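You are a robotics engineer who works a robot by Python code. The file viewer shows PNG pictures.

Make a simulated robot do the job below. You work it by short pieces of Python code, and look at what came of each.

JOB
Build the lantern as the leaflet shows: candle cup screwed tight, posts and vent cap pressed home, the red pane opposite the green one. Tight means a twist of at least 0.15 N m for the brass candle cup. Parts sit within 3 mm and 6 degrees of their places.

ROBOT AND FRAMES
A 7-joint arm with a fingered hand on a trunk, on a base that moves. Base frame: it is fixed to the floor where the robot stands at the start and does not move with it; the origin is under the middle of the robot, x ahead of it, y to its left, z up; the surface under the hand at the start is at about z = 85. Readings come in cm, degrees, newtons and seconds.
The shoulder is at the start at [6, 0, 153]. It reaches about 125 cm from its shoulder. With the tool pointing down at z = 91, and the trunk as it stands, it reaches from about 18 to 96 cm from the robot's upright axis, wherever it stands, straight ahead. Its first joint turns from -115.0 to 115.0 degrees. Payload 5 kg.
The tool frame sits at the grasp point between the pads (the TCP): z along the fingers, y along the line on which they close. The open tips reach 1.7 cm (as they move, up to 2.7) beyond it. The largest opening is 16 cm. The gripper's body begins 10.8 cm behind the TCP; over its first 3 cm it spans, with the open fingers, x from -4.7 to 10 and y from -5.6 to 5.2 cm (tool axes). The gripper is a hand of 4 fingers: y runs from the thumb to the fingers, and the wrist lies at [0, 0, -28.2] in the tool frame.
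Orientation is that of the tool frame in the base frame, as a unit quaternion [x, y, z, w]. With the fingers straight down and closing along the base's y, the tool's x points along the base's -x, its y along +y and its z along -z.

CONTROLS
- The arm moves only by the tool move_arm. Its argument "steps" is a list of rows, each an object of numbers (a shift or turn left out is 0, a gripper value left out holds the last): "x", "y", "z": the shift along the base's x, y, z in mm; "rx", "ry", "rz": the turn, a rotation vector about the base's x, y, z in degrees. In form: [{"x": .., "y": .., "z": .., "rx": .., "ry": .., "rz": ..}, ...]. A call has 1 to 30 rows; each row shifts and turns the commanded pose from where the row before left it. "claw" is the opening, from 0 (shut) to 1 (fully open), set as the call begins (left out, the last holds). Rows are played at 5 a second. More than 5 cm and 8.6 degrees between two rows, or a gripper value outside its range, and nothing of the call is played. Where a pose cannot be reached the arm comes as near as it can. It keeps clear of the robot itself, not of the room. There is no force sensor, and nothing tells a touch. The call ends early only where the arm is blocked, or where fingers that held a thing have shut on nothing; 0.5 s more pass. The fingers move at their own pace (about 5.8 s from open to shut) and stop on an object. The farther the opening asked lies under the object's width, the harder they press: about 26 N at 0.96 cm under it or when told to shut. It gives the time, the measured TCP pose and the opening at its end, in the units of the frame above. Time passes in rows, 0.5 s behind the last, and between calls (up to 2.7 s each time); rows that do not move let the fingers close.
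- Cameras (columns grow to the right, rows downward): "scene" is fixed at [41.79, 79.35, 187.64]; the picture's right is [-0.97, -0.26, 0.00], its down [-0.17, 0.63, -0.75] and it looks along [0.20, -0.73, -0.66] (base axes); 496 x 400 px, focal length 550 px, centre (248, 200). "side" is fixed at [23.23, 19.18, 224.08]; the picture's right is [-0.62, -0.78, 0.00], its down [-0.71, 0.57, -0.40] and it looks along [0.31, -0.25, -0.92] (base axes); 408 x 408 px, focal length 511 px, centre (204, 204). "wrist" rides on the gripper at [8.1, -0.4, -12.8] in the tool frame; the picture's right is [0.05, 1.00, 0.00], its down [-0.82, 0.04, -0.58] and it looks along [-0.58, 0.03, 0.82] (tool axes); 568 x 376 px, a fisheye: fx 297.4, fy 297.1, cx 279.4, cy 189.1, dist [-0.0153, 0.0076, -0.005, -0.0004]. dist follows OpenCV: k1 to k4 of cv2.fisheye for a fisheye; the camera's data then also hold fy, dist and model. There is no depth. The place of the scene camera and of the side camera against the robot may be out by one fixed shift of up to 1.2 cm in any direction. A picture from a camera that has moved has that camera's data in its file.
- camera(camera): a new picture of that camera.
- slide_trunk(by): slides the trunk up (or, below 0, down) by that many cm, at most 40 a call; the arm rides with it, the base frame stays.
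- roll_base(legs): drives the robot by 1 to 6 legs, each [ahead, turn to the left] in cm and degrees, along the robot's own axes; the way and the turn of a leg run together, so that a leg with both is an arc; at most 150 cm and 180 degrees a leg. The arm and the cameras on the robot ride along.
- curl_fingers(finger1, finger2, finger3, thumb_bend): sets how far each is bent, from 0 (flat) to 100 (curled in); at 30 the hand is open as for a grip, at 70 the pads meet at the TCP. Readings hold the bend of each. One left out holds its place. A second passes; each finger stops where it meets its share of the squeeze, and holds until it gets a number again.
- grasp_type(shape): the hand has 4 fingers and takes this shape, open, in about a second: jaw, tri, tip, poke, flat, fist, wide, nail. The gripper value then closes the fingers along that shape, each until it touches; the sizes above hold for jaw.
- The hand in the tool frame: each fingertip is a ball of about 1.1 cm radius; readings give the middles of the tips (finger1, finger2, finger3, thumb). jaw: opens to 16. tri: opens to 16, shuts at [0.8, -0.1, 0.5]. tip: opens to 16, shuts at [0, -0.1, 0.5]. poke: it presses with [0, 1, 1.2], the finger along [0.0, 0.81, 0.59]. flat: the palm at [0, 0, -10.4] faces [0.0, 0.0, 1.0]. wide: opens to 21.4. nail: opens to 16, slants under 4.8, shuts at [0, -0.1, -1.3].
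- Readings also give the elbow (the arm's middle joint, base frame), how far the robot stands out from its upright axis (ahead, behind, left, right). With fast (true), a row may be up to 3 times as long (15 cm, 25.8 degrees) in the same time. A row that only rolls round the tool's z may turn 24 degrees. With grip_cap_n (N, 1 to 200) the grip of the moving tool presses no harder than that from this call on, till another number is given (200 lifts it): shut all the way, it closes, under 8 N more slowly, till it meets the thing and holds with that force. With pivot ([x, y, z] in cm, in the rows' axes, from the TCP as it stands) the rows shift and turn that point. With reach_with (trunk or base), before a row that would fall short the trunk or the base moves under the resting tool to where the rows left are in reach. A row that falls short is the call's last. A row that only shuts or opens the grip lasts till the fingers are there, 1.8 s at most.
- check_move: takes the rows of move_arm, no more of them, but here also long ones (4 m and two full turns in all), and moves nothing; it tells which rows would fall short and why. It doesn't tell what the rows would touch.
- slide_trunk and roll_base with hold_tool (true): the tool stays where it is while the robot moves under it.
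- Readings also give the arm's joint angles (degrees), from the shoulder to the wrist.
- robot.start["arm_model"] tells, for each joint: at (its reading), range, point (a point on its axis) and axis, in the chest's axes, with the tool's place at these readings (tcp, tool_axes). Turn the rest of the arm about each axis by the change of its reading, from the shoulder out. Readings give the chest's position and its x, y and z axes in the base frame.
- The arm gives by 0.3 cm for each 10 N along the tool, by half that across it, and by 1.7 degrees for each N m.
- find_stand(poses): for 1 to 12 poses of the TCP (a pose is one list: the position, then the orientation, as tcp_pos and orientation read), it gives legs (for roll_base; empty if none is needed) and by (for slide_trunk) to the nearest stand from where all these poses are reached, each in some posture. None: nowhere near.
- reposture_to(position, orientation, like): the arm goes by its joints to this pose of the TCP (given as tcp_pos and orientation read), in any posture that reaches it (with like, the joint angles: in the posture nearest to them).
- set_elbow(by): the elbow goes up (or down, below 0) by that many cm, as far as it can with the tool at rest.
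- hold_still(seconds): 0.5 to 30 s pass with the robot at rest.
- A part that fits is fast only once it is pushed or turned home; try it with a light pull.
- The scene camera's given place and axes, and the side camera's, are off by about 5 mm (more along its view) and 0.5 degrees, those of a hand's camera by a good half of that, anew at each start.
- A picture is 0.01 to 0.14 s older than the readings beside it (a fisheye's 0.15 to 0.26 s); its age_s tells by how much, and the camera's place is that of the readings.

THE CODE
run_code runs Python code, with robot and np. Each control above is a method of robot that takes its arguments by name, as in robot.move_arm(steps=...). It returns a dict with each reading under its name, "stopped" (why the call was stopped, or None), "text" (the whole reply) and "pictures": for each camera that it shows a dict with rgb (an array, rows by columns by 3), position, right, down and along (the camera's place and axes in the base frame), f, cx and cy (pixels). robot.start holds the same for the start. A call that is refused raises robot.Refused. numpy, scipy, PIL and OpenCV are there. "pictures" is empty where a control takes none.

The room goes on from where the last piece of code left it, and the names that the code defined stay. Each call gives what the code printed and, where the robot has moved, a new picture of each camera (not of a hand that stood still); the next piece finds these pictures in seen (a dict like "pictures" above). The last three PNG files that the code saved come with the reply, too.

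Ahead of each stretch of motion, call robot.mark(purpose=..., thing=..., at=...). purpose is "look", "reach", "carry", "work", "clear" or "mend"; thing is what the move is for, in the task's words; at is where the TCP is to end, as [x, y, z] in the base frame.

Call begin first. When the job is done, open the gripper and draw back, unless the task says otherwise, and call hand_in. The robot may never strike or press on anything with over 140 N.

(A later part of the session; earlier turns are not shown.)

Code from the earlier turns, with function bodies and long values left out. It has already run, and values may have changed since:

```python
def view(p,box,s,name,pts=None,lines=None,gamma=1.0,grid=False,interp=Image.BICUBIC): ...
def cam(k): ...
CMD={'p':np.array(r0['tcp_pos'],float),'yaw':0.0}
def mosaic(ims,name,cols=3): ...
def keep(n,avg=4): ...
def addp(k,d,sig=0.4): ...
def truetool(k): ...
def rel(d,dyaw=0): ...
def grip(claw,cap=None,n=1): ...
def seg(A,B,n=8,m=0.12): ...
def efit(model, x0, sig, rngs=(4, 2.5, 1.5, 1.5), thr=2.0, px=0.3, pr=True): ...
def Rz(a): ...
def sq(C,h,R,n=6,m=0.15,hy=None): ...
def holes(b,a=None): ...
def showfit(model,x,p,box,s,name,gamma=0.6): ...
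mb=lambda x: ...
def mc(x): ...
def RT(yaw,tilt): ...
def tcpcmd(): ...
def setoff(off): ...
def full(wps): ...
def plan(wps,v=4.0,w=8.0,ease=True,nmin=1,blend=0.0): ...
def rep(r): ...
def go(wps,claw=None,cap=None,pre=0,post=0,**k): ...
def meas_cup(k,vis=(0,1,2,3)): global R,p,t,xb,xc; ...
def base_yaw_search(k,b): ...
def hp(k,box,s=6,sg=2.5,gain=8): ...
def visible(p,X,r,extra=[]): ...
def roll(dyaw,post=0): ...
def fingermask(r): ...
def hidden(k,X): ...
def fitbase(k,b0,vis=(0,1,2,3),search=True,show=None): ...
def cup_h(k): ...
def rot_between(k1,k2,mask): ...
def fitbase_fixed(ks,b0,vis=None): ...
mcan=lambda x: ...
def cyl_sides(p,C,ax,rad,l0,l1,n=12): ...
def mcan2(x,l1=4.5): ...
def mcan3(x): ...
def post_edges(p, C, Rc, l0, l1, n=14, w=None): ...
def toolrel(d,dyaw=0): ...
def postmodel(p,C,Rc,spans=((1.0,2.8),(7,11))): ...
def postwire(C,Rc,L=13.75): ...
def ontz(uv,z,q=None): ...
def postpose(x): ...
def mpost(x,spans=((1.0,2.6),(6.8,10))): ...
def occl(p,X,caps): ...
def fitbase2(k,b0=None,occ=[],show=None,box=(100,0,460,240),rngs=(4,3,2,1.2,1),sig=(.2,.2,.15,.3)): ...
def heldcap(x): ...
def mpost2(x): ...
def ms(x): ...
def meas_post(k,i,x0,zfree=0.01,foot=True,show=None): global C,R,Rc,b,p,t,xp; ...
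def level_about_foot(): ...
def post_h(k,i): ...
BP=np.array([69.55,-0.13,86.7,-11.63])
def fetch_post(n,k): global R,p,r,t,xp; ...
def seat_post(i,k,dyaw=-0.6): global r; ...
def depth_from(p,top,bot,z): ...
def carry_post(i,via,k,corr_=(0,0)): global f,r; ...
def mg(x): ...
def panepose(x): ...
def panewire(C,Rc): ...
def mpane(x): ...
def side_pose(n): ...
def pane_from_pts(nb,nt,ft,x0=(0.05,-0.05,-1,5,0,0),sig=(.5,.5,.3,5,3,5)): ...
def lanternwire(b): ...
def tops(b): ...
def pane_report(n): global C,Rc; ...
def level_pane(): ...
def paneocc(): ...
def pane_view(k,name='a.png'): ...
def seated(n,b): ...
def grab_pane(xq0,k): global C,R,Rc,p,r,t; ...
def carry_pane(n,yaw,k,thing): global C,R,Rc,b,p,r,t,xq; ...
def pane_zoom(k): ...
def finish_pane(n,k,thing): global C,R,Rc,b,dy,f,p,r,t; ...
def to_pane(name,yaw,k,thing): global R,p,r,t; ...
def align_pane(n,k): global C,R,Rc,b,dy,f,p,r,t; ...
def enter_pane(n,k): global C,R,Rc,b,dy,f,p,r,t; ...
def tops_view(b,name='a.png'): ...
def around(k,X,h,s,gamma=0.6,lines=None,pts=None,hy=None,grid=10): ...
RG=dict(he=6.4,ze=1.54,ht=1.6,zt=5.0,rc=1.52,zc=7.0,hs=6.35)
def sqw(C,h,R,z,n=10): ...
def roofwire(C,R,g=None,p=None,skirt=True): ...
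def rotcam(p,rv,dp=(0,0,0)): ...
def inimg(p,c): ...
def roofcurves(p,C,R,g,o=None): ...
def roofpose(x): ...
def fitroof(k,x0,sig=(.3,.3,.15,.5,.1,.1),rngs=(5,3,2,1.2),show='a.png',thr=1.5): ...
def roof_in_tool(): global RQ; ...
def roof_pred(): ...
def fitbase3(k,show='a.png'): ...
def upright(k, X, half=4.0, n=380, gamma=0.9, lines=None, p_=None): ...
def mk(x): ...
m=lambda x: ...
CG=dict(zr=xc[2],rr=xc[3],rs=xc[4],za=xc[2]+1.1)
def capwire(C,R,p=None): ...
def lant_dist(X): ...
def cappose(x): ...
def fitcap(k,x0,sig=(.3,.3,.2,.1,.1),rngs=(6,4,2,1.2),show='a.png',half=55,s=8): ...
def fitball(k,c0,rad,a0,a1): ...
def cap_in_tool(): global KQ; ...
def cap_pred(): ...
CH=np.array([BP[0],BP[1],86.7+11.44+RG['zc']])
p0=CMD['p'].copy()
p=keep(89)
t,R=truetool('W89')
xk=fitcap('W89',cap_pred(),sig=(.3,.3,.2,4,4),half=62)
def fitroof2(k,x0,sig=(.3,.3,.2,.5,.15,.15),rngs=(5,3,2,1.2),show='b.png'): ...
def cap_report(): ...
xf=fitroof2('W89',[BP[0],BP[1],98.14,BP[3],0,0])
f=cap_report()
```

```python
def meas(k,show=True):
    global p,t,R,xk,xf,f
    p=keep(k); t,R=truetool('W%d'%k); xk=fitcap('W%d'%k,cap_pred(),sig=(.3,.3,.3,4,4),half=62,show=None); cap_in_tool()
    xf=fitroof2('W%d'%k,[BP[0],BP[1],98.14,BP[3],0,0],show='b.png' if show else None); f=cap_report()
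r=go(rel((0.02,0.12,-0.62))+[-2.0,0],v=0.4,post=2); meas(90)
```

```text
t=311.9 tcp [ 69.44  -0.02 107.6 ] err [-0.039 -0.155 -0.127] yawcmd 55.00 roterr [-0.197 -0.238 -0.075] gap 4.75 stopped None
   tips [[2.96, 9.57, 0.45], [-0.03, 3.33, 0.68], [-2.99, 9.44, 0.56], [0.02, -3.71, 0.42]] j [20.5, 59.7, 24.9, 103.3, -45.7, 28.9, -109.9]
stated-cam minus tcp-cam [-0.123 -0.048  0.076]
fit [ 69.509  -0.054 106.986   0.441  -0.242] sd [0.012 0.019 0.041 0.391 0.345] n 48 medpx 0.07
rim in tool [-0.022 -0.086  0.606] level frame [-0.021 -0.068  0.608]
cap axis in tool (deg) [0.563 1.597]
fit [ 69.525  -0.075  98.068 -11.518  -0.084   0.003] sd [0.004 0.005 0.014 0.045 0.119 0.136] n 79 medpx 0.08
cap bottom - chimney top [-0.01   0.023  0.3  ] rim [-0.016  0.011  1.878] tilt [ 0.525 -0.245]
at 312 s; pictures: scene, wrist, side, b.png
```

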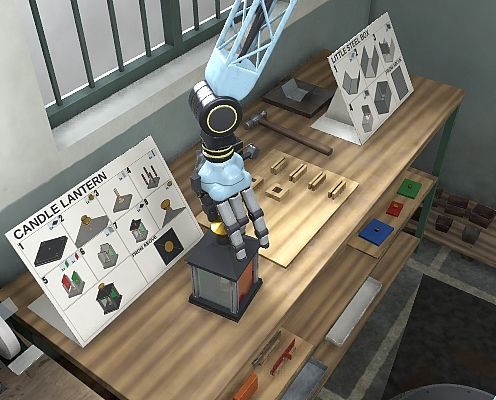

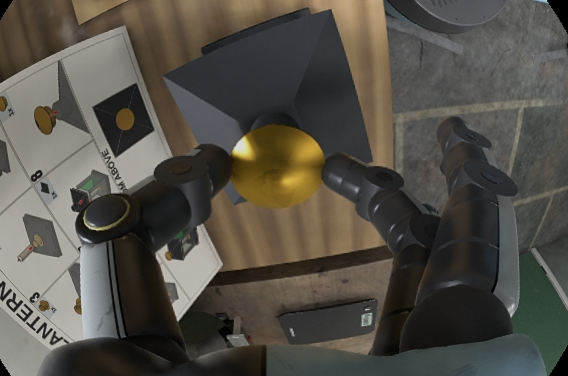

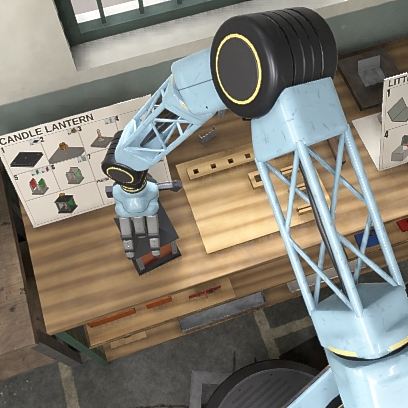

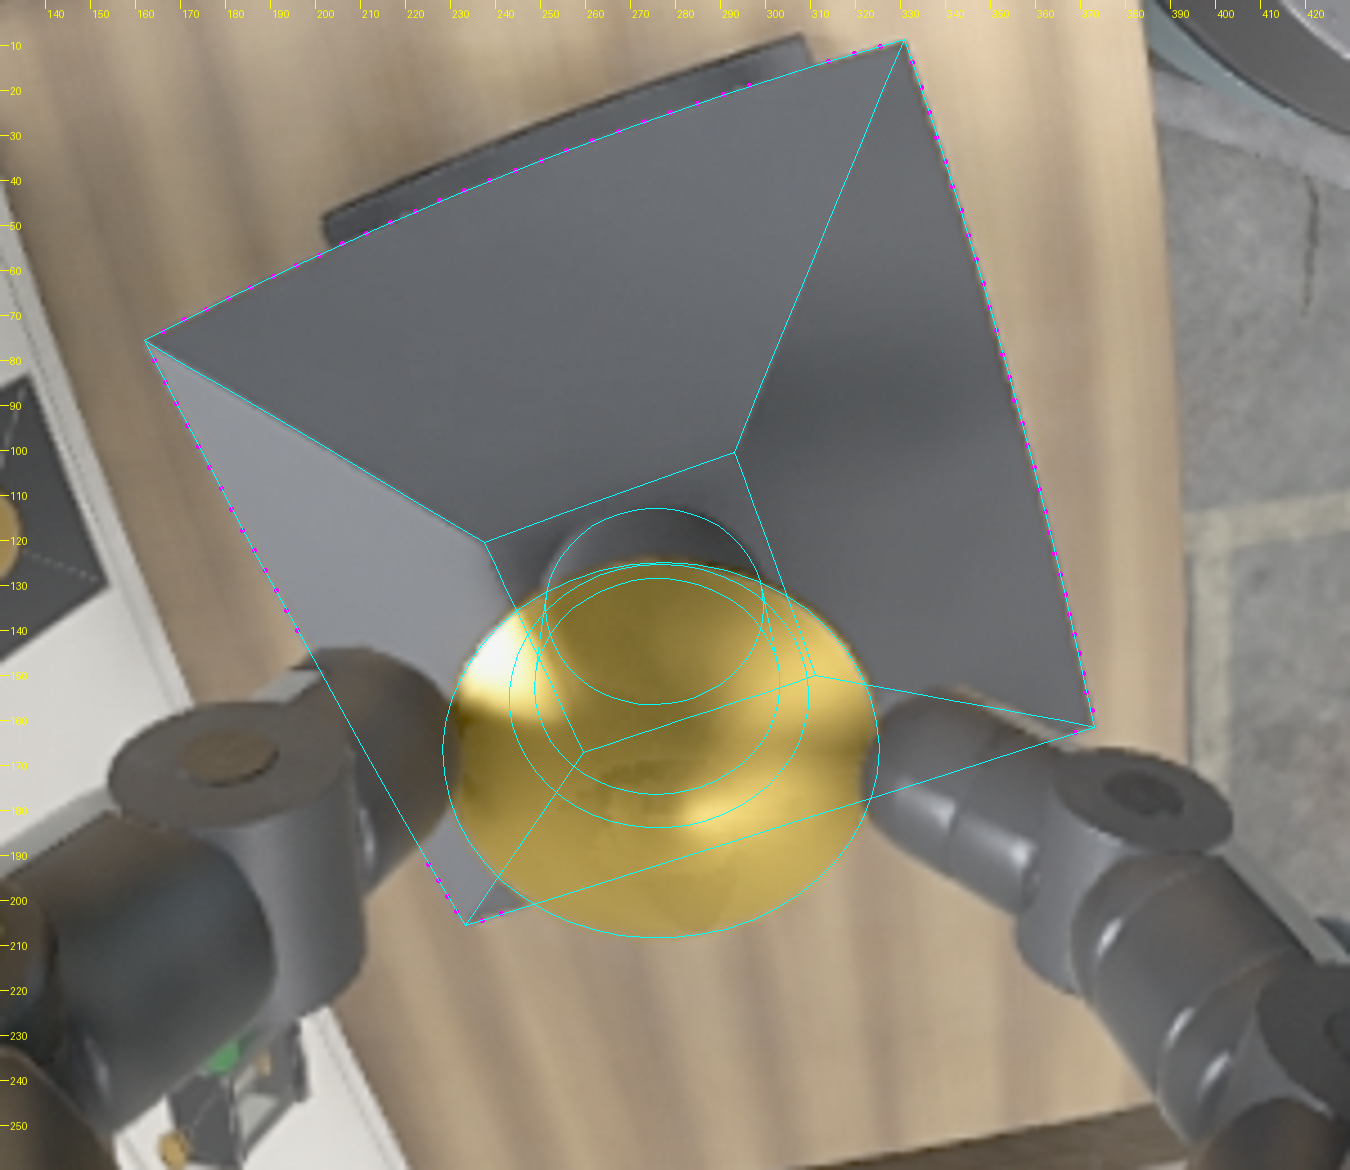

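```python
r=go(rel((0,0,-1.1)),v=0.35,post=2); meas(91)
```

```text
t=313.6 tcp [ 69.45   0.01 106.57] err [-0.029 -0.125 -0.057] yawcmd 55.00 roterr [-0.197 -0.238 -0.075] gap 4.75 stopped None
   tips [[2.96, 9.57, 0.45], [-0.03, 3.33, 0.68], [-2.99, 9.44, 0.56], [0.02, -3.71, 0.42]] j [19.9, 60.7, 24.2, 102.8, -46.1, 28.1, -109.5]
stated-cam minus tcp-cam [-0.063  0.042 -0.034]
fit [ 69.528  -0.015 105.919  -0.003  -0.156] sd [0.012 0.02  0.045 0.436 0.385] n 48 medpx 0.09
rim in tool [-0.029 -0.09   0.646] level frame [-0.028 -0.071  0.648]
cap axis in tool (deg) [0.126 1.767]
fit [ 69.579  -0.133  98.225 -11.514  -0.03    0.011] sd [0.004 0.005 0.014 0.042 0.104 0.141] n 80 medpx 0.06
cap bottom - chimney top [-0.048  0.115 -0.924] rim [-0.052  0.115  0.654] tilt [ 0.028 -0.167]
at 314 s; pictures: scene, wrist, side, b.png
```

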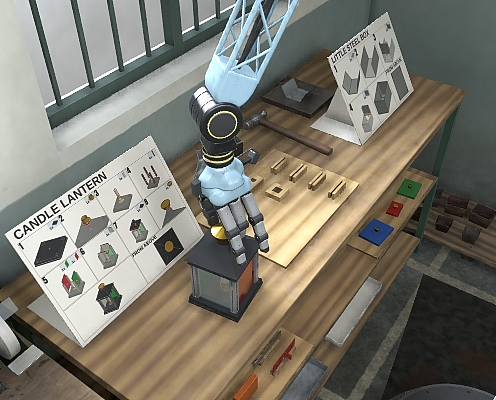

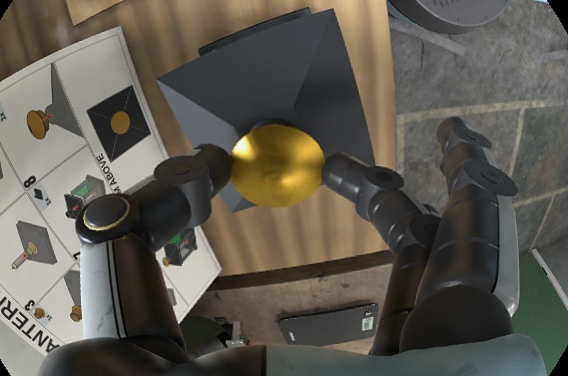

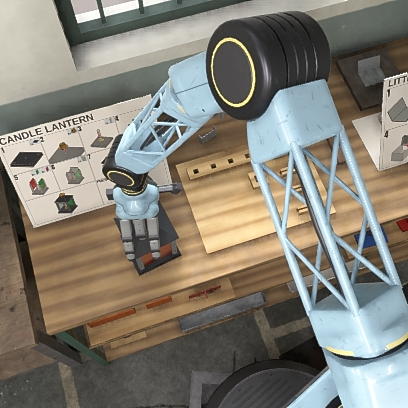

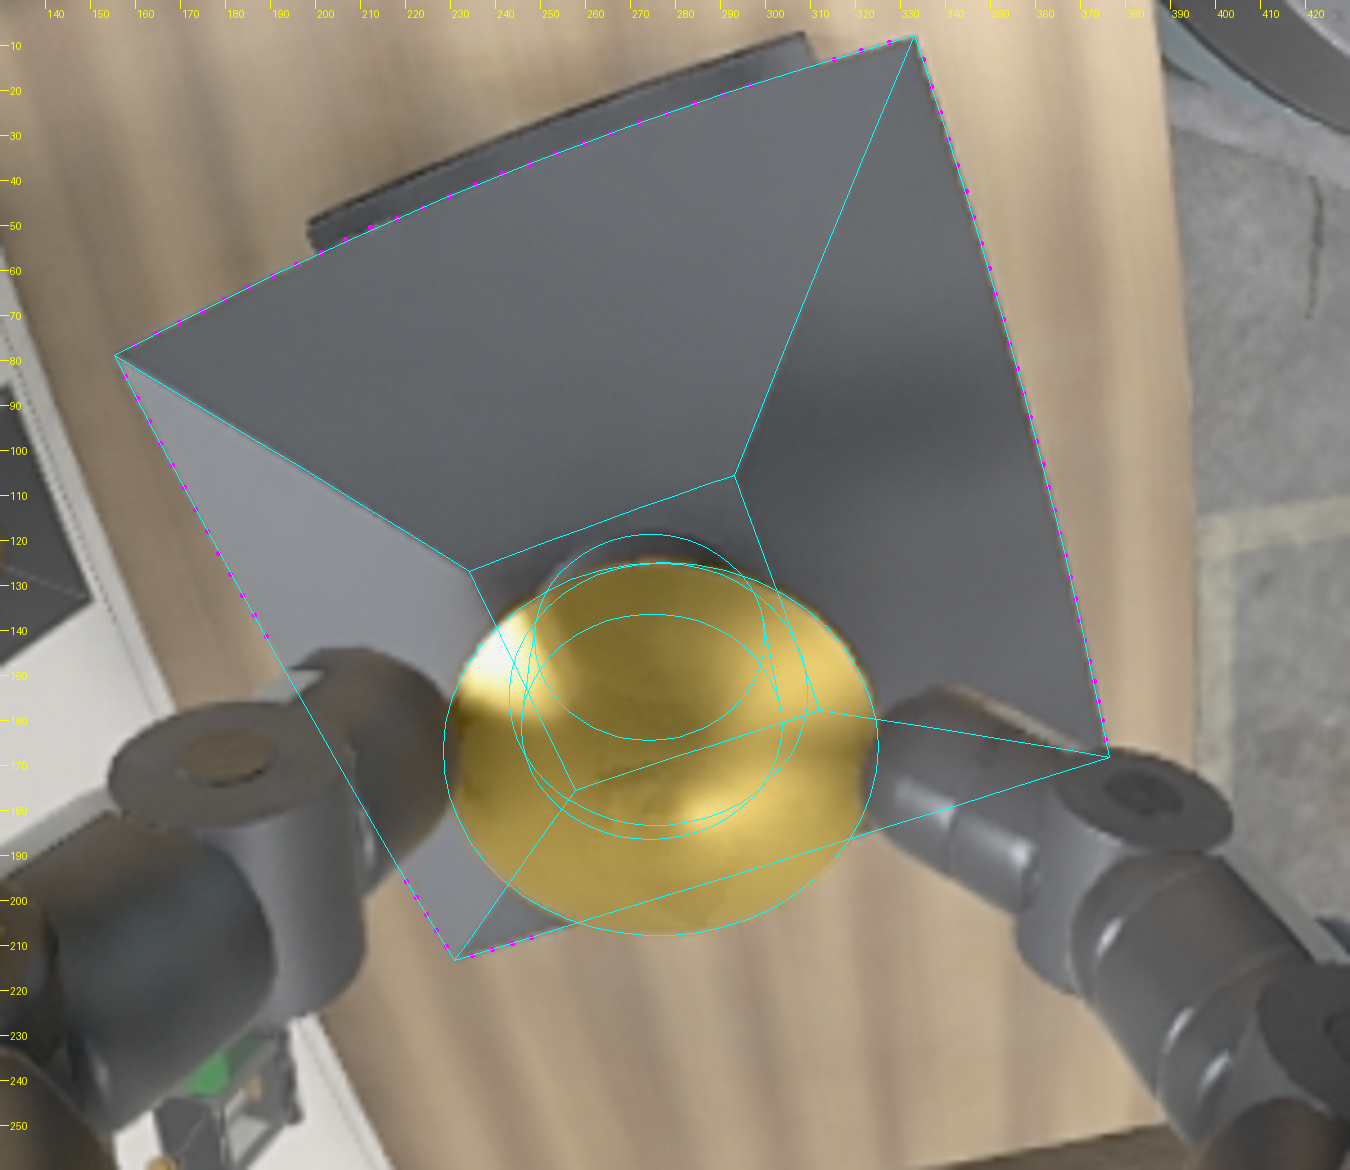

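```python
robot.mark(purpose='work',thing='vent cap',at=list(tcpcmd()+[0,0,-1.2]))
Z91=CMD['p'][2]
r=go(rel((0.03,-0.06,-0.7)),v=0.3,cap=200,pre=1,post=2); meas(92)
```

```text
t=315.3 tcp [ 69.49  -0.13 105.93] err [-0.019 -0.205  0.003] yawcmd 55.00 roterr [-0.196 -0.239  0.027] gap 4.57 stopped None
   tips [[3.05, 9.5, 0.43], [-0.03, 3.33, 0.68], [-3.02, 9.46, 0.43], [0.08, -3.44, 0.41]] j [19.8, 61.2, 24.0, 102.5, -46.3, 27.9, -109.5]
stated-cam minus tcp-cam [-0.255 -0.001  0.076]
fit [ 69.567  -0.134 105.317   0.813  -0.725] sd [0.012 0.02  0.044 0.422 0.402] n 47 medpx 0.15
rim in tool [-0.039 -0.071  0.612] level frame [-0.039 -0.053  0.614]
cap axis in tool (deg) [1.1   1.796]
fit [ 69.571  -0.174  98.051 -11.505  -0.018   0.015] sd [0.004 0.005 0.013 0.044 0.101 0.141] n 79 medpx 0.07
cap bottom - chimney top [ 0.014  0.06  -1.352] rim [-0.006  0.037  0.226] tilt [ 0.831 -0.74 ]
at 315 s; pictures: scene, wrist, side, b.png
```

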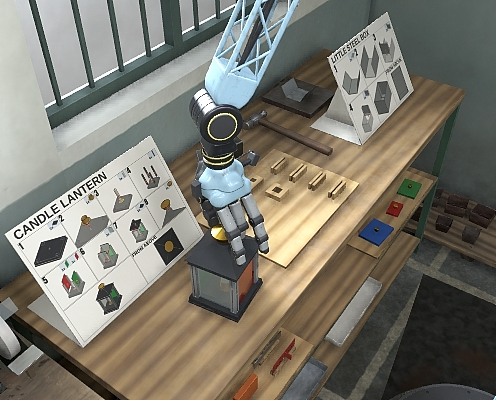

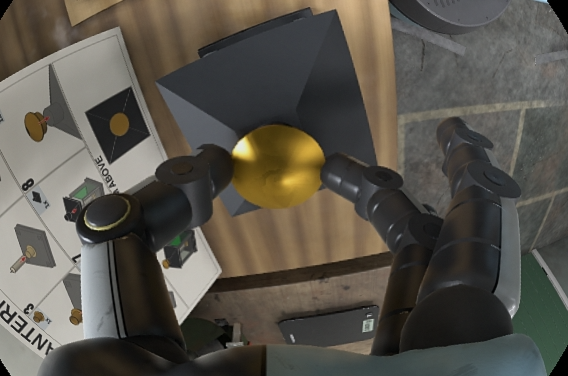

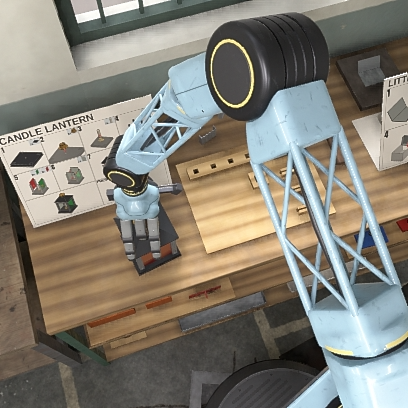

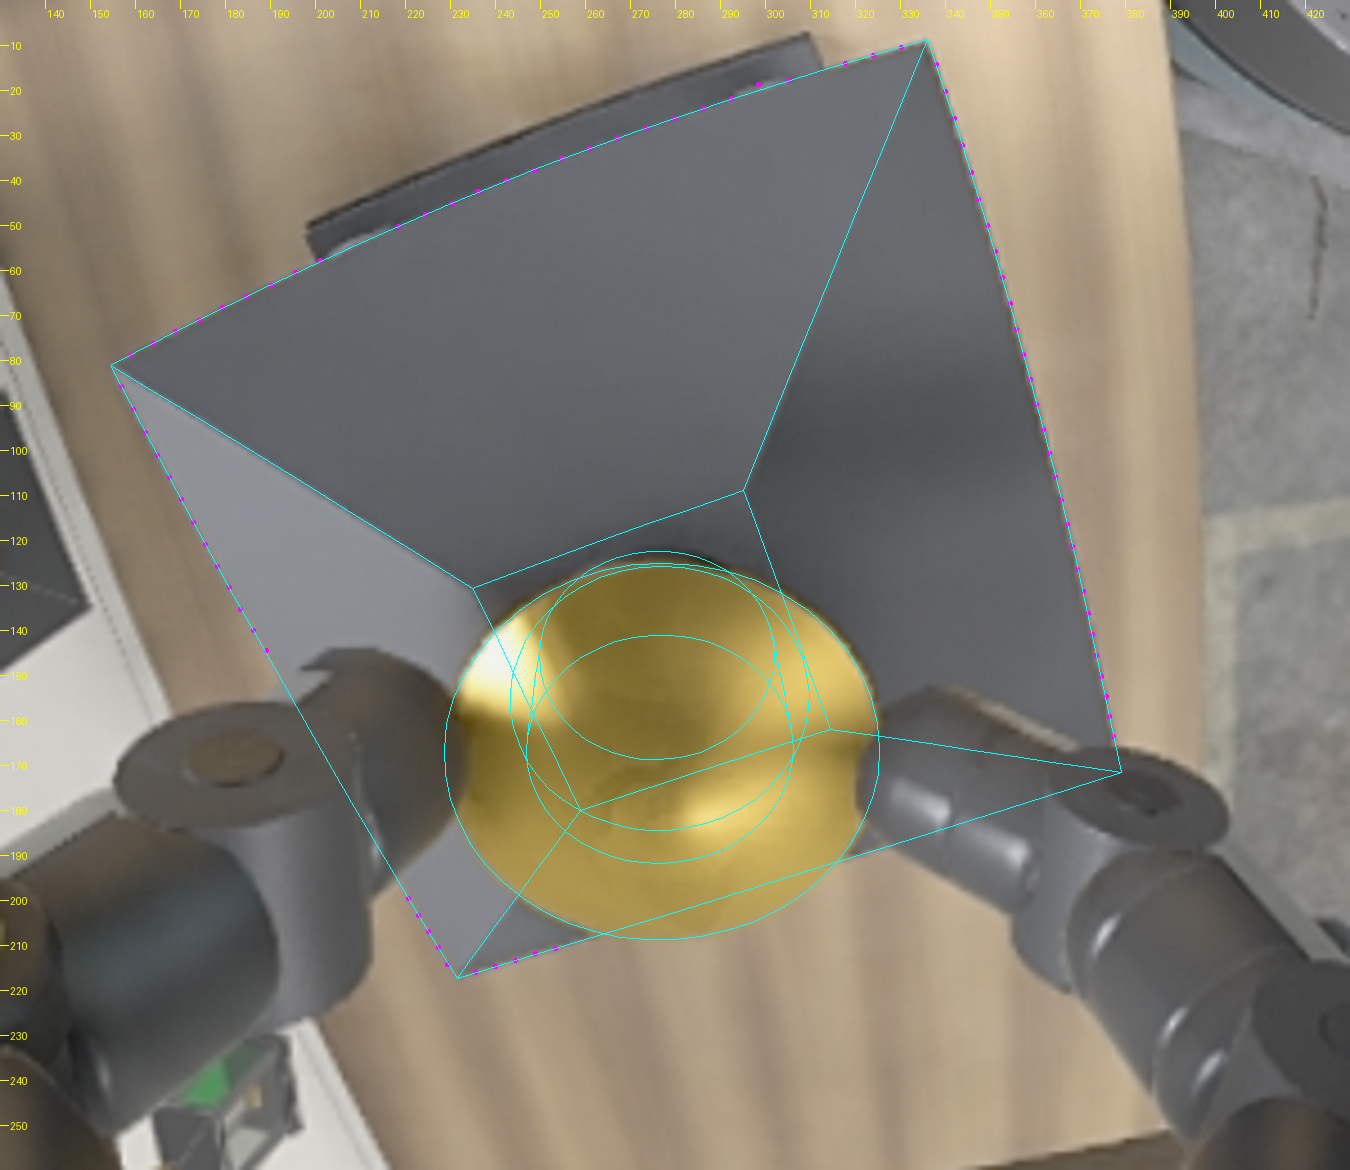

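```python
r=go(rel((0,-0.02,-0.7)),v=0.3,post=2); meas(93)
```

```text
t=316.8 tcp [ 69.56  -0.16 105.68] err [ 0.051 -0.215  0.453] yawcmd 55.00 roterr [-0.196 -0.239  0.027] gap 4.61 stopped None
   tips [[3.05, 9.5, 0.43], [-0.03, 3.33, 0.68], [-3.02, 9.46, 0.43], [-0.06, -3.49, 0.32]] j [19.9, 61.5, 24.0, 102.2, -46.3, 27.9, -109.6]
stated-cam minus tcp-cam [-0.255  0.109  0.046]
fit [ 69.619  -0.149 105.195   0.643  -0.342] sd [0.013 0.021 0.045 0.412 0.376] n 48 medpx 0.15
rim in tool [-0.024 -0.04   0.494] level frame [-0.024 -0.026  0.495]
cap axis in tool (deg) [0.663 1.545]
fit [ 69.621  -0.133  98.015 -11.495  -0.011   0.005] sd [0.004 0.005 0.013 0.046 0.1   0.14 ] n 78 medpx 0.08
cap bottom - chimney top [ 0.006  0.001 -1.437] rim [-0.003 -0.017  0.14 ] tilt [ 0.654 -0.346]
at 317 s; pictures: scene, wrist, side, b.png
```

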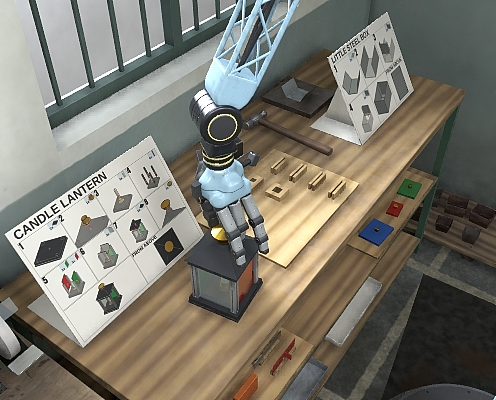

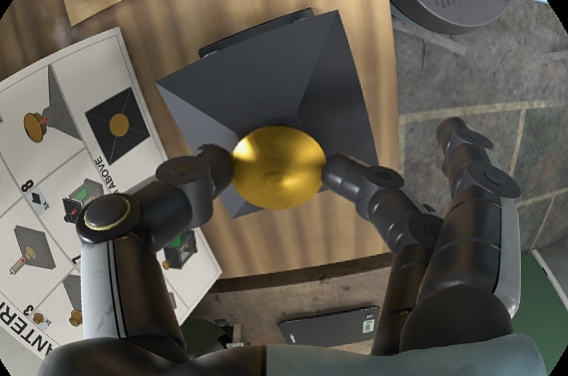

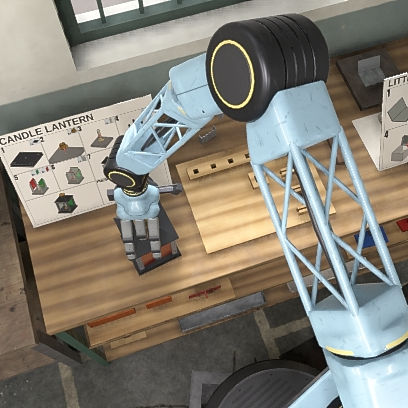

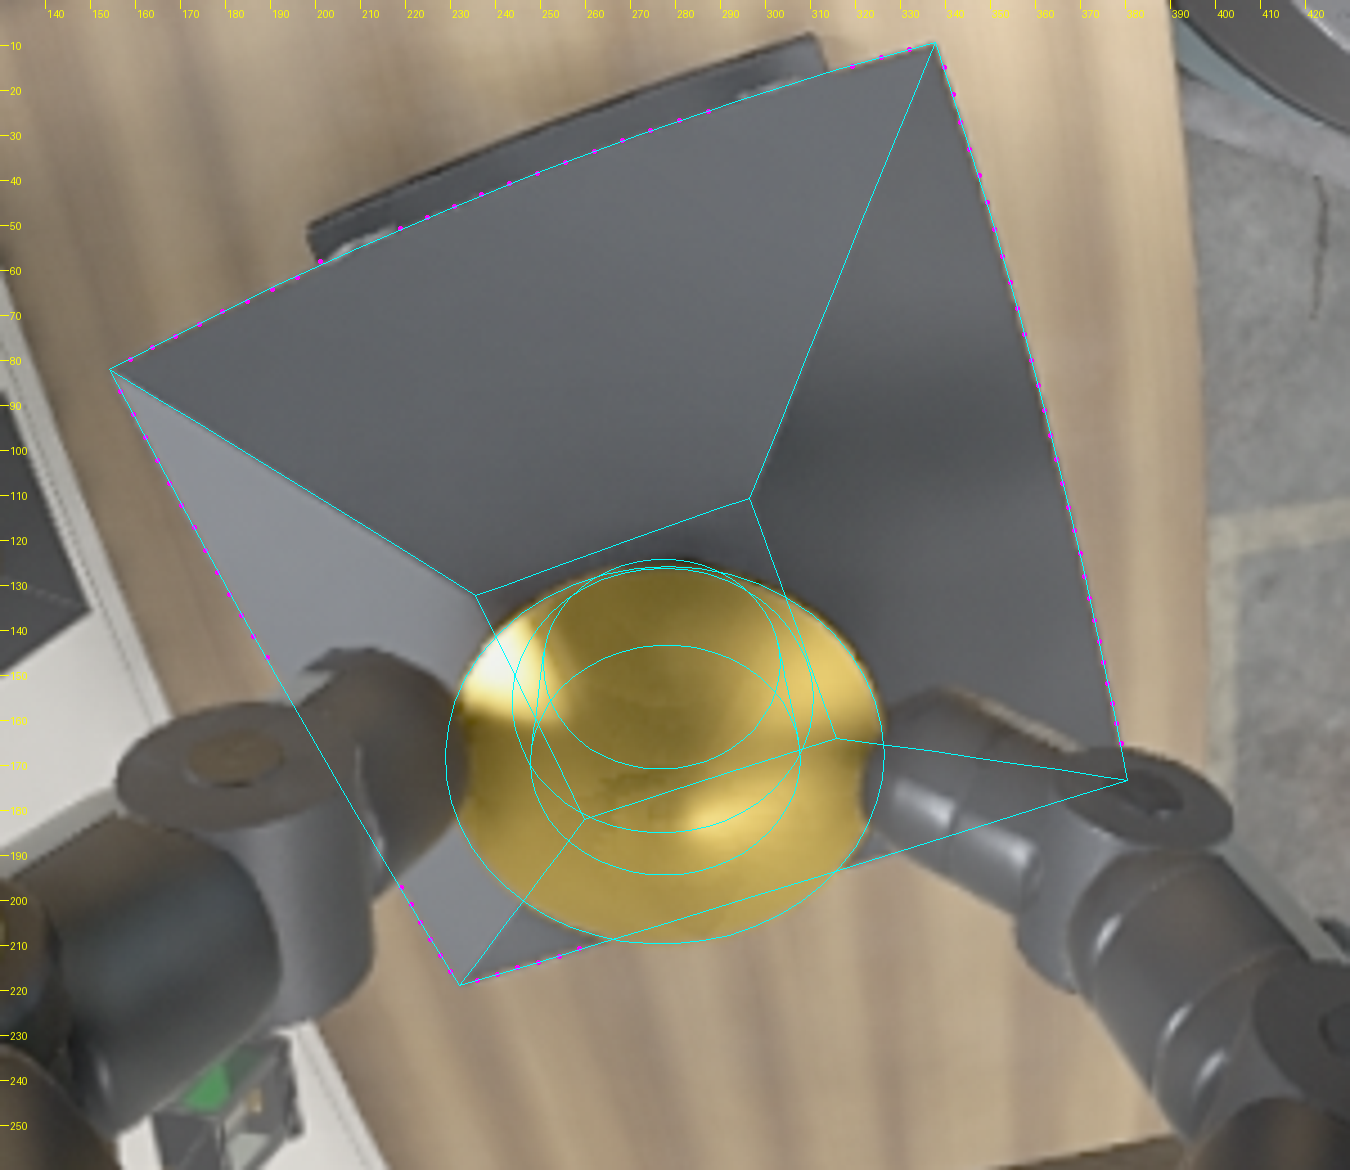

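```python
r=go(rel((0,0,Z91-0.17-CMD['p'][2])),v=0.4,post=2); meas(94)
def roof_over_base(k):
    # base plate edge seen on the lantern's right side, against the roof in the same picture
    p=cam(k)
    def m(x):
        Rb=Rz(x[3]+90); P=lambda *a:x[:3]+Rb.apply(a)
        return [(p,seg(P(-6.5,-6.39,-1.6),P(-6.5,6.39,-1.6),24,0.04),0),(p,seg(P(-6.3,-6.45,0),P(-5.8,-6.45,0),5,0),0),(p,seg(P(-6.3,6.45,0),P(-5.8,6.45,0),5,0),0)]
    return efit(m,BP,(.3,.3,.5,.5),rngs=(4,2,1.5))
for k in ('W92','W93','W94'): roof_over_base(k)
mosaic([view(cam('S%d'%k),(180,210,275,325),5,None,gamma=0.7,grid=10) for k in (90,93,94)],'c.png')
d=np.asarray(cam('S94')['rgb'],float)-np.asarray(cam('S93')['rgb'],float); view({'rgb':(128+2*d).clip(0,255)},(180,210,275,325),7,'a.png')
```

```text
t=318.5 tcp [ 69.56  -0.19 106.4 ] err [ 0.051 -0.245 -0.057] yawcmd 55.00 roterr [-0.144 -0.339 -0.077] gap 4.58 stopped None
   tips [[3.05, 9.5, 0.43], [-0.03, 3.33, 0.68], [-3.02, 9.46, 0.43], [-0.06, -3.49, 0.32]] j [20.0, 60.9, 24.2, 102.6, -46.2, 28.1, -109.6]
stated-cam minus tcp-cam [-0.06   0.114 -0.09 ]
fit [ 69.597  -0.174 105.759   0.416  -1.036] sd [0.013 0.021 0.045 0.431 0.387] n 48 medpx 0.14
rim in tool [-0.036 -0.037  0.638] level frame [-0.037 -0.019  0.639]
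cap axis in tool (deg) [0.869 2.239]
fit [ 69.699  -0.246  98.642 -11.636  -0.318  -0.003] sd [0.004 0.006 0.013 0.047 0.144 0.146] n 78 medpx 0.08
cap bottom - chimney top [-0.073  0.045 -1.5  ] rim [-0.102  0.033  0.078] tilt [ 0.734 -1.033]
fit [ 69.536  -0.271  86.513 -11.682] sd [0.018 0.008 0.062 0.117] n 34 medpx 0.03
fit [ 69.588  -0.227  86.519 -11.67 ] sd [0.017 0.008 0.056 0.117] n 34 medpx 0.04
fit [ 69.563  -0.273  86.751 -11.727] sd [0.018 0.008 0.063 0.117] n 34 medpx 0.10
at 319 s; pictures: scene, wrist, side, b.png, c.png, a.png
```

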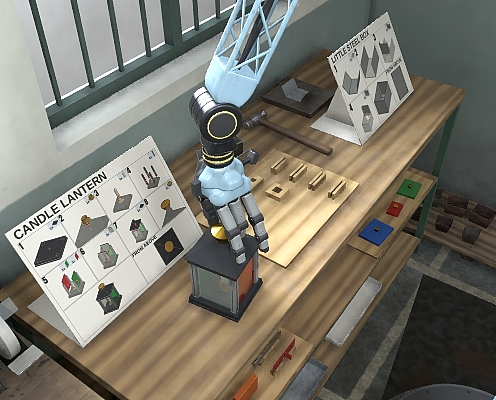

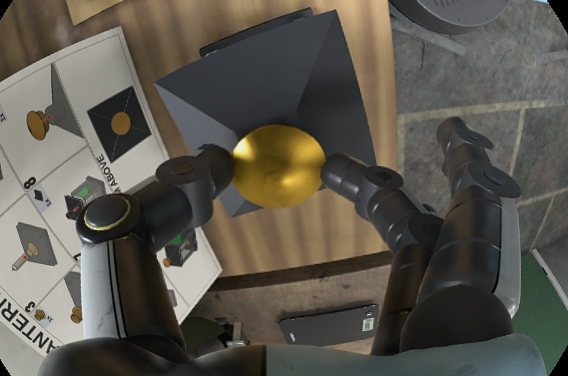

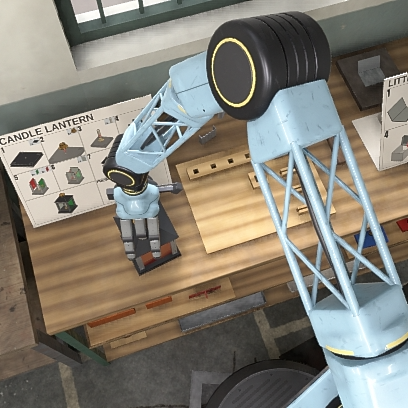

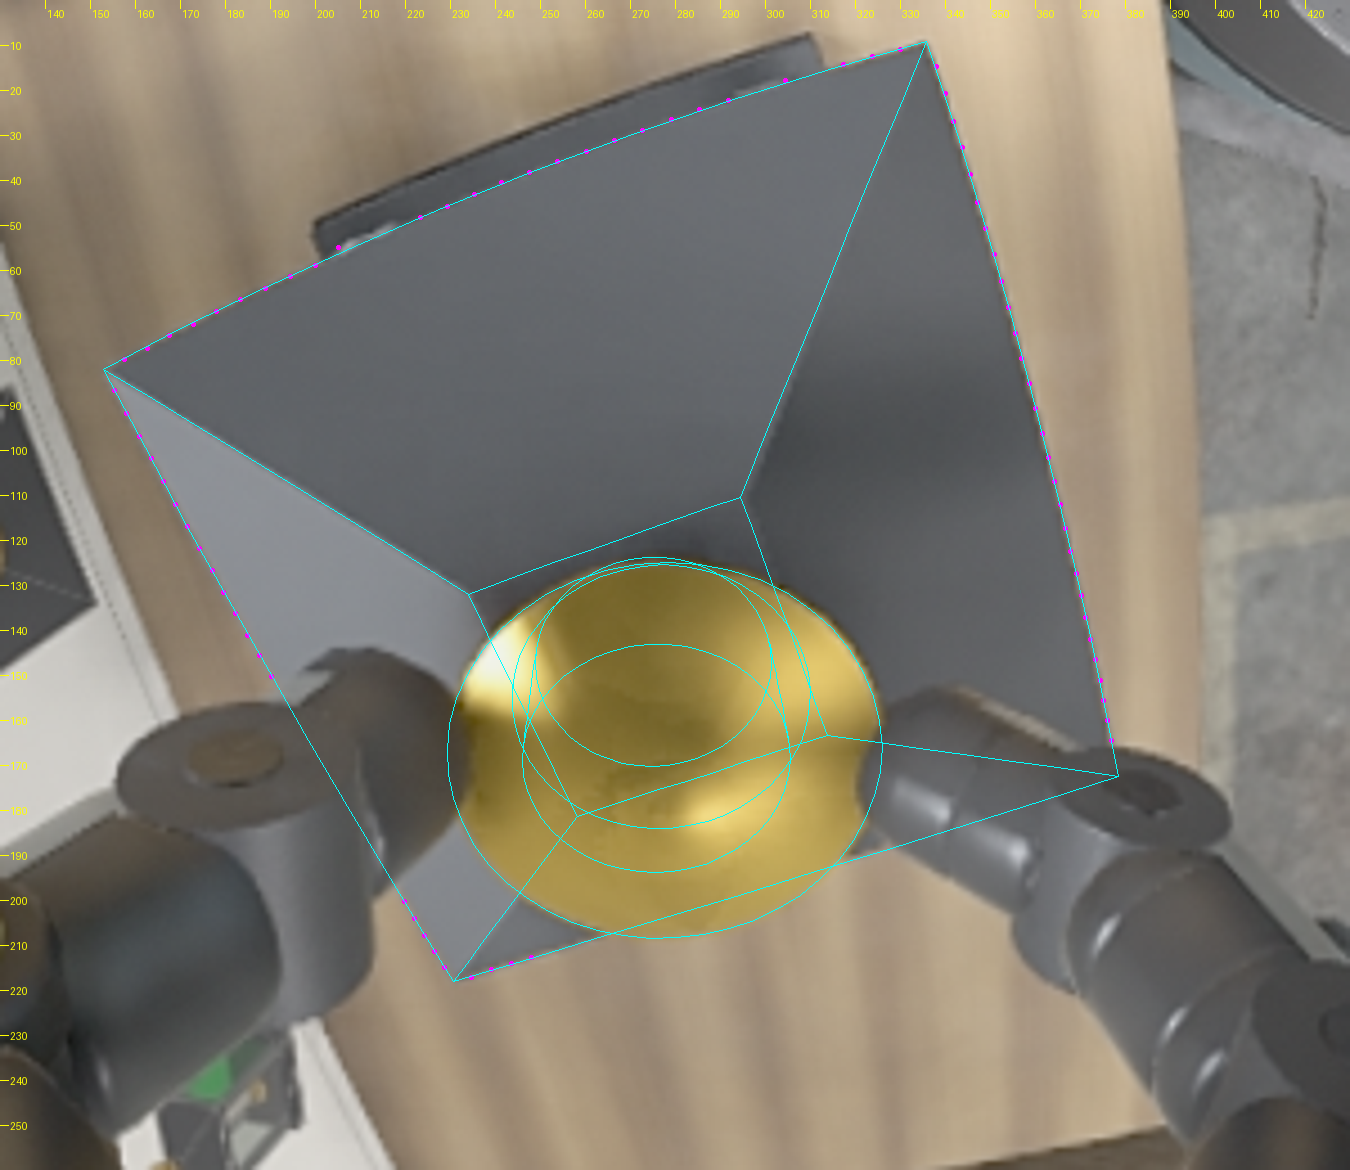

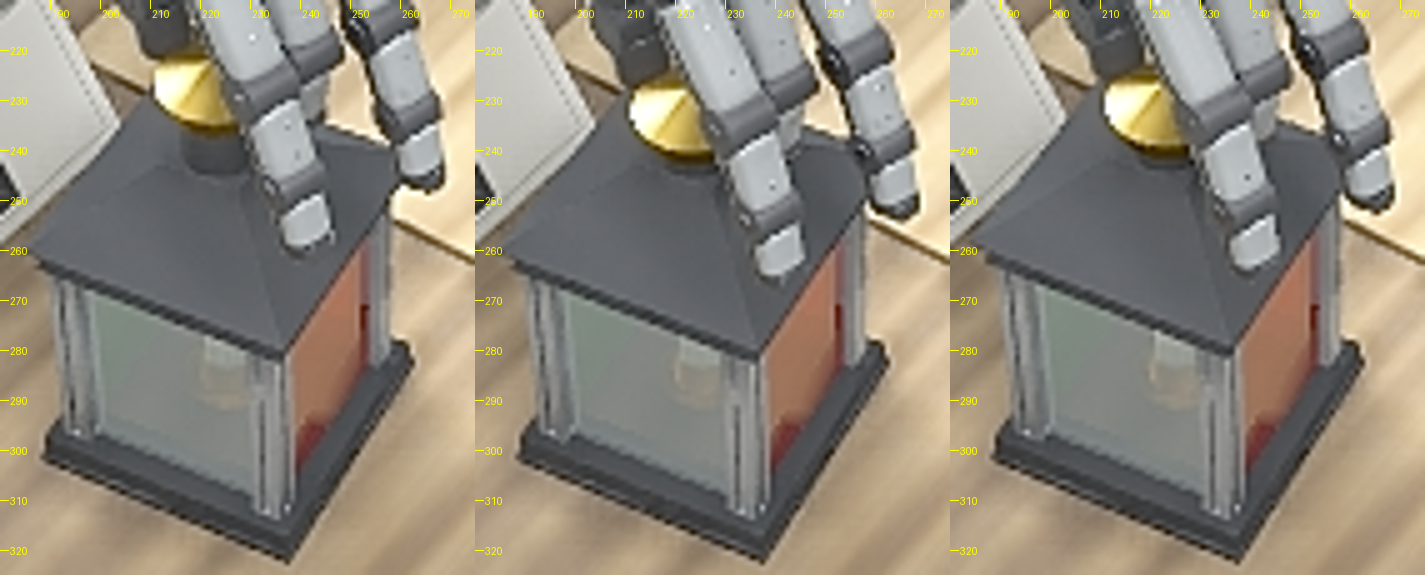

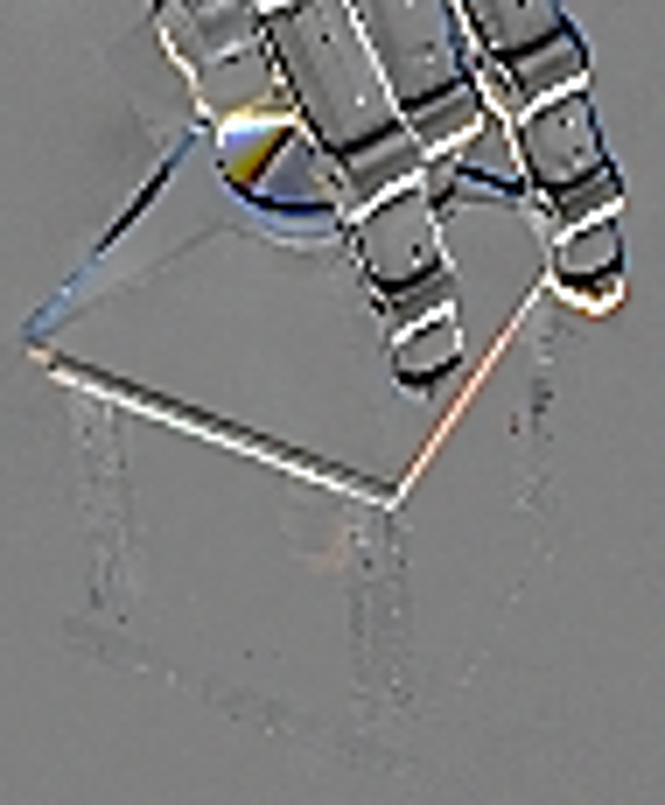

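```python
z=CMD['p'][2]
r=go(rel((-0.02,0.02,Z91-1.5-z)),v=0.4)
r=go(rel((0,0,0.8)),v=0.6)
robot.mark(purpose='clear',thing='vent cap',at=[58,-14,120])
r=grip(0.45)
meas(95); roof_over_base('W95')
d=np.asarray(cam('S95')['rgb'],float)-np.asarray(cam('S90')['rgb'],float); view({'rgb':(128+2*d).clip(0,255)},(180,210,275,325),7,'a.png')
```

```text
t=319.9 tcp [ 69.43  -0.16 105.79] err [-0.059 -0.235  0.663] yawcmd 55.00 roterr [-0.143 -0.341  0.025] gap 4.58 stopped None
   tips [[3.05, 9.5, 0.43], [-0.03, 3.33, 0.68], [-3.02, 9.46, 0.43], [-0.06, -3.49, 0.32]] j [19.8, 61.5, 23.8, 102.3, -46.4, 27.7, -109.5]
t=321.0 tcp [ 69.38  -0.18 105.85] err [-0.109 -0.255 -0.077] yawcmd 55.00 roterr [-0.197 -0.238 -0.075] gap 4.59 stopped None
   tips [[3.05, 9.5, 0.43], [-0.03, 3.33, 0.68], [-3.02, 9.46, 0.43], [-0.06, -3.49, 0.32]] j [19.9, 61.3, 24.0, 102.4, -46.2, 28.0, -109.6]
t=322.7 tcp [ 69.41  -0.04 105.77] err [-0.079 -0.115 -0.157] yawcmd 55.00 roterr [-0.193 -0.24   0.181] gap 7.18 stopped None
   tips [[2.97, 12.31, -1.39], [-0.01, 4.57, 0.56], [-2.98, 12.52, -1.57], [0.0, -4.91, 0.45]] j [19.7, 61.3, 23.9, 102.5, -46.3, 27.8, -109.4]
stated-cam minus tcp-cam [-0.015  0.05   0.147]
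fit [ 69.496  -0.119 105.241   0.607  -0.172] sd [0.011 0.019 0.041 0.398 0.374] n 48 medpx 0.09
rim in tool [ 0.017 -0.108  0.526] level frame [ 0.017 -0.092  0.529]
cap axis in tool (deg) [0.62 1.45]
fit [ 69.504  -0.097  98.043 -11.595  -0.042  -0.017] sd [0.004 0.005 0.011 0.045 0.09  0.128] n 80 medpx 0.07
cap bottom - chimney top [-0.001 -0.011 -1.42 ] rim [-0.006 -0.028  0.158] tilt [ 0.649 -0.155]
fit [ 69.476  -0.244  86.499 -11.615] sd [0.017 0.008 0.057 0.115] n 34 medpx 0.01
at 323 s; pictures: scene, wrist, side, b.png, a.png
```

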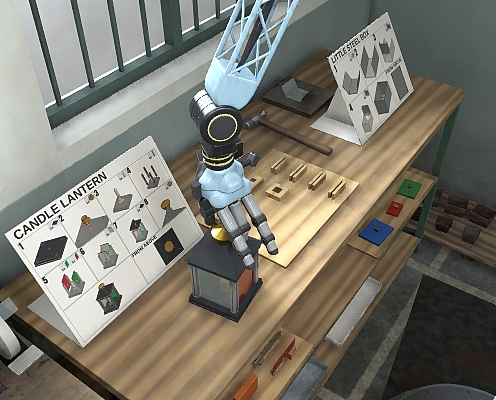

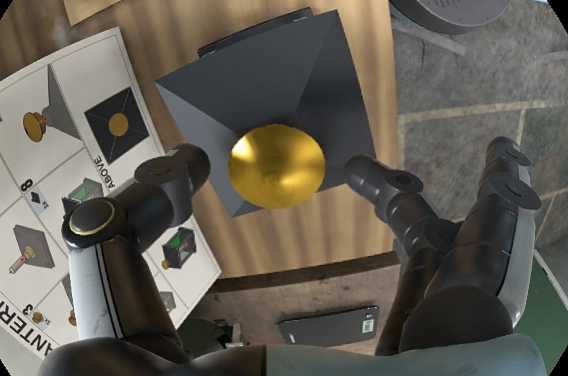

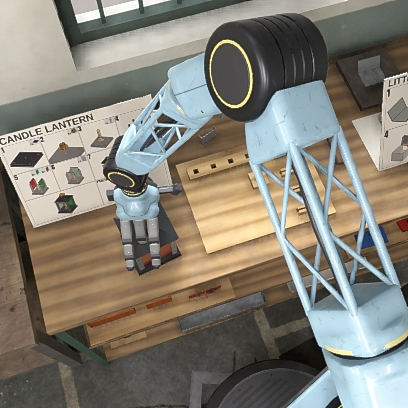

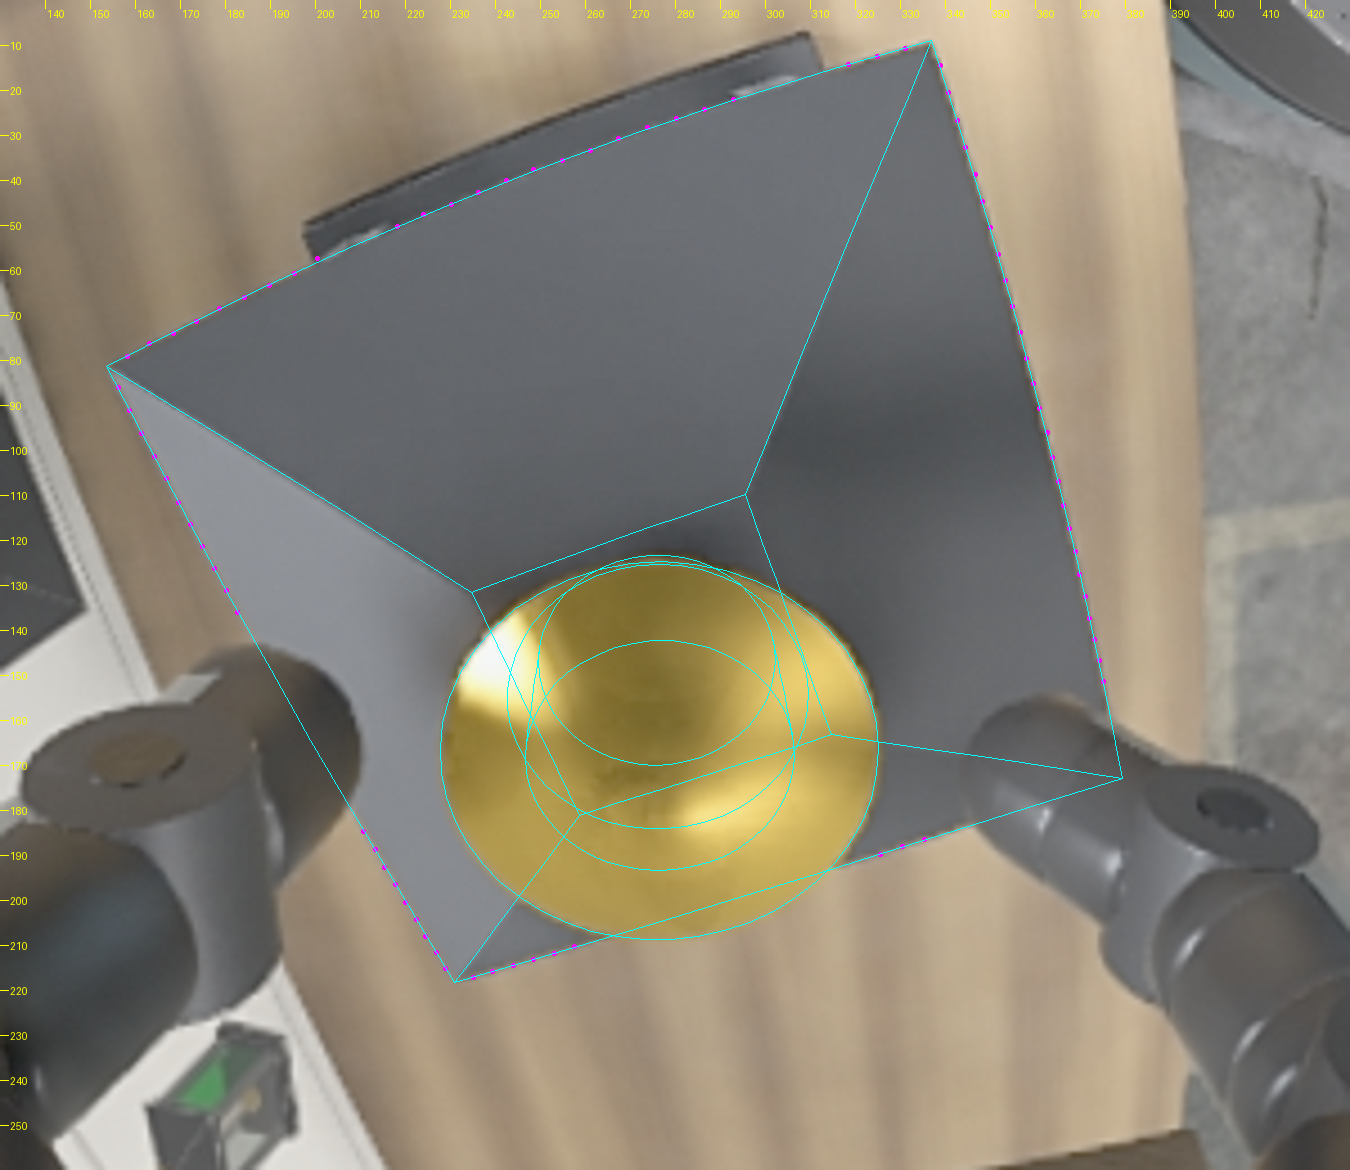

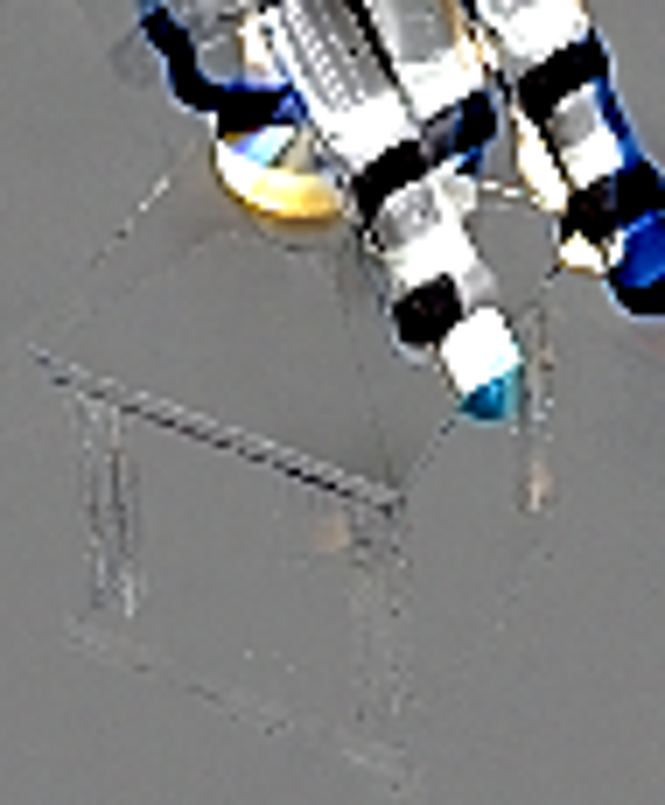

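```python
setoff([0,0,0]); p0=CMD['p'].copy()
robot.mark(purpose='clear',thing='lantern',at=[59,-15,119])
r=go([[p0[0],p0[1],114,55,0,0],[59,-15,119,55,0,0]],claw=0.8,blend=3.5,post=1)
p=keep(96)
mosaic([view(cam('S96'),(175,205,280,330),6,None,gamma=0.8),view(cam('D96'),(105,185,195,285),7,None,gamma=0.8)],'a.png')
mosaic([view(cam('S0'),(0,0,496,400),1.5,None),view(cam('S96'),(0,0,496,400),1.5,None),view(cam('D0'),(0,0,408,408),1.5,None),view(cam('D96'),(0,0,408,408),1.5,None)],'b.png',cols=2)
```

```text
t=325.2 tcp [ 58.76 -15.11 118.85] err [-0.24 -0.11 -0.15] yawcmd 55.00 roterr [-0.15  -0.208  0.181] gap 12.73 stopped None
   tips [[3.01, 12.51, -1.49], [0.04, 7.4, 0.71], [-2.95, 12.32, -1.29], [0.0, -7.68, 0.38]] j [40.0, 43.6, 28.1, 120.2, -45.3, 27.0, -122.0]
stated-cam minus tcp-cam [ 0.136 -0.046  0.037]
at 325 s; pictures: scene, wrist, side, a.png, b.png
```

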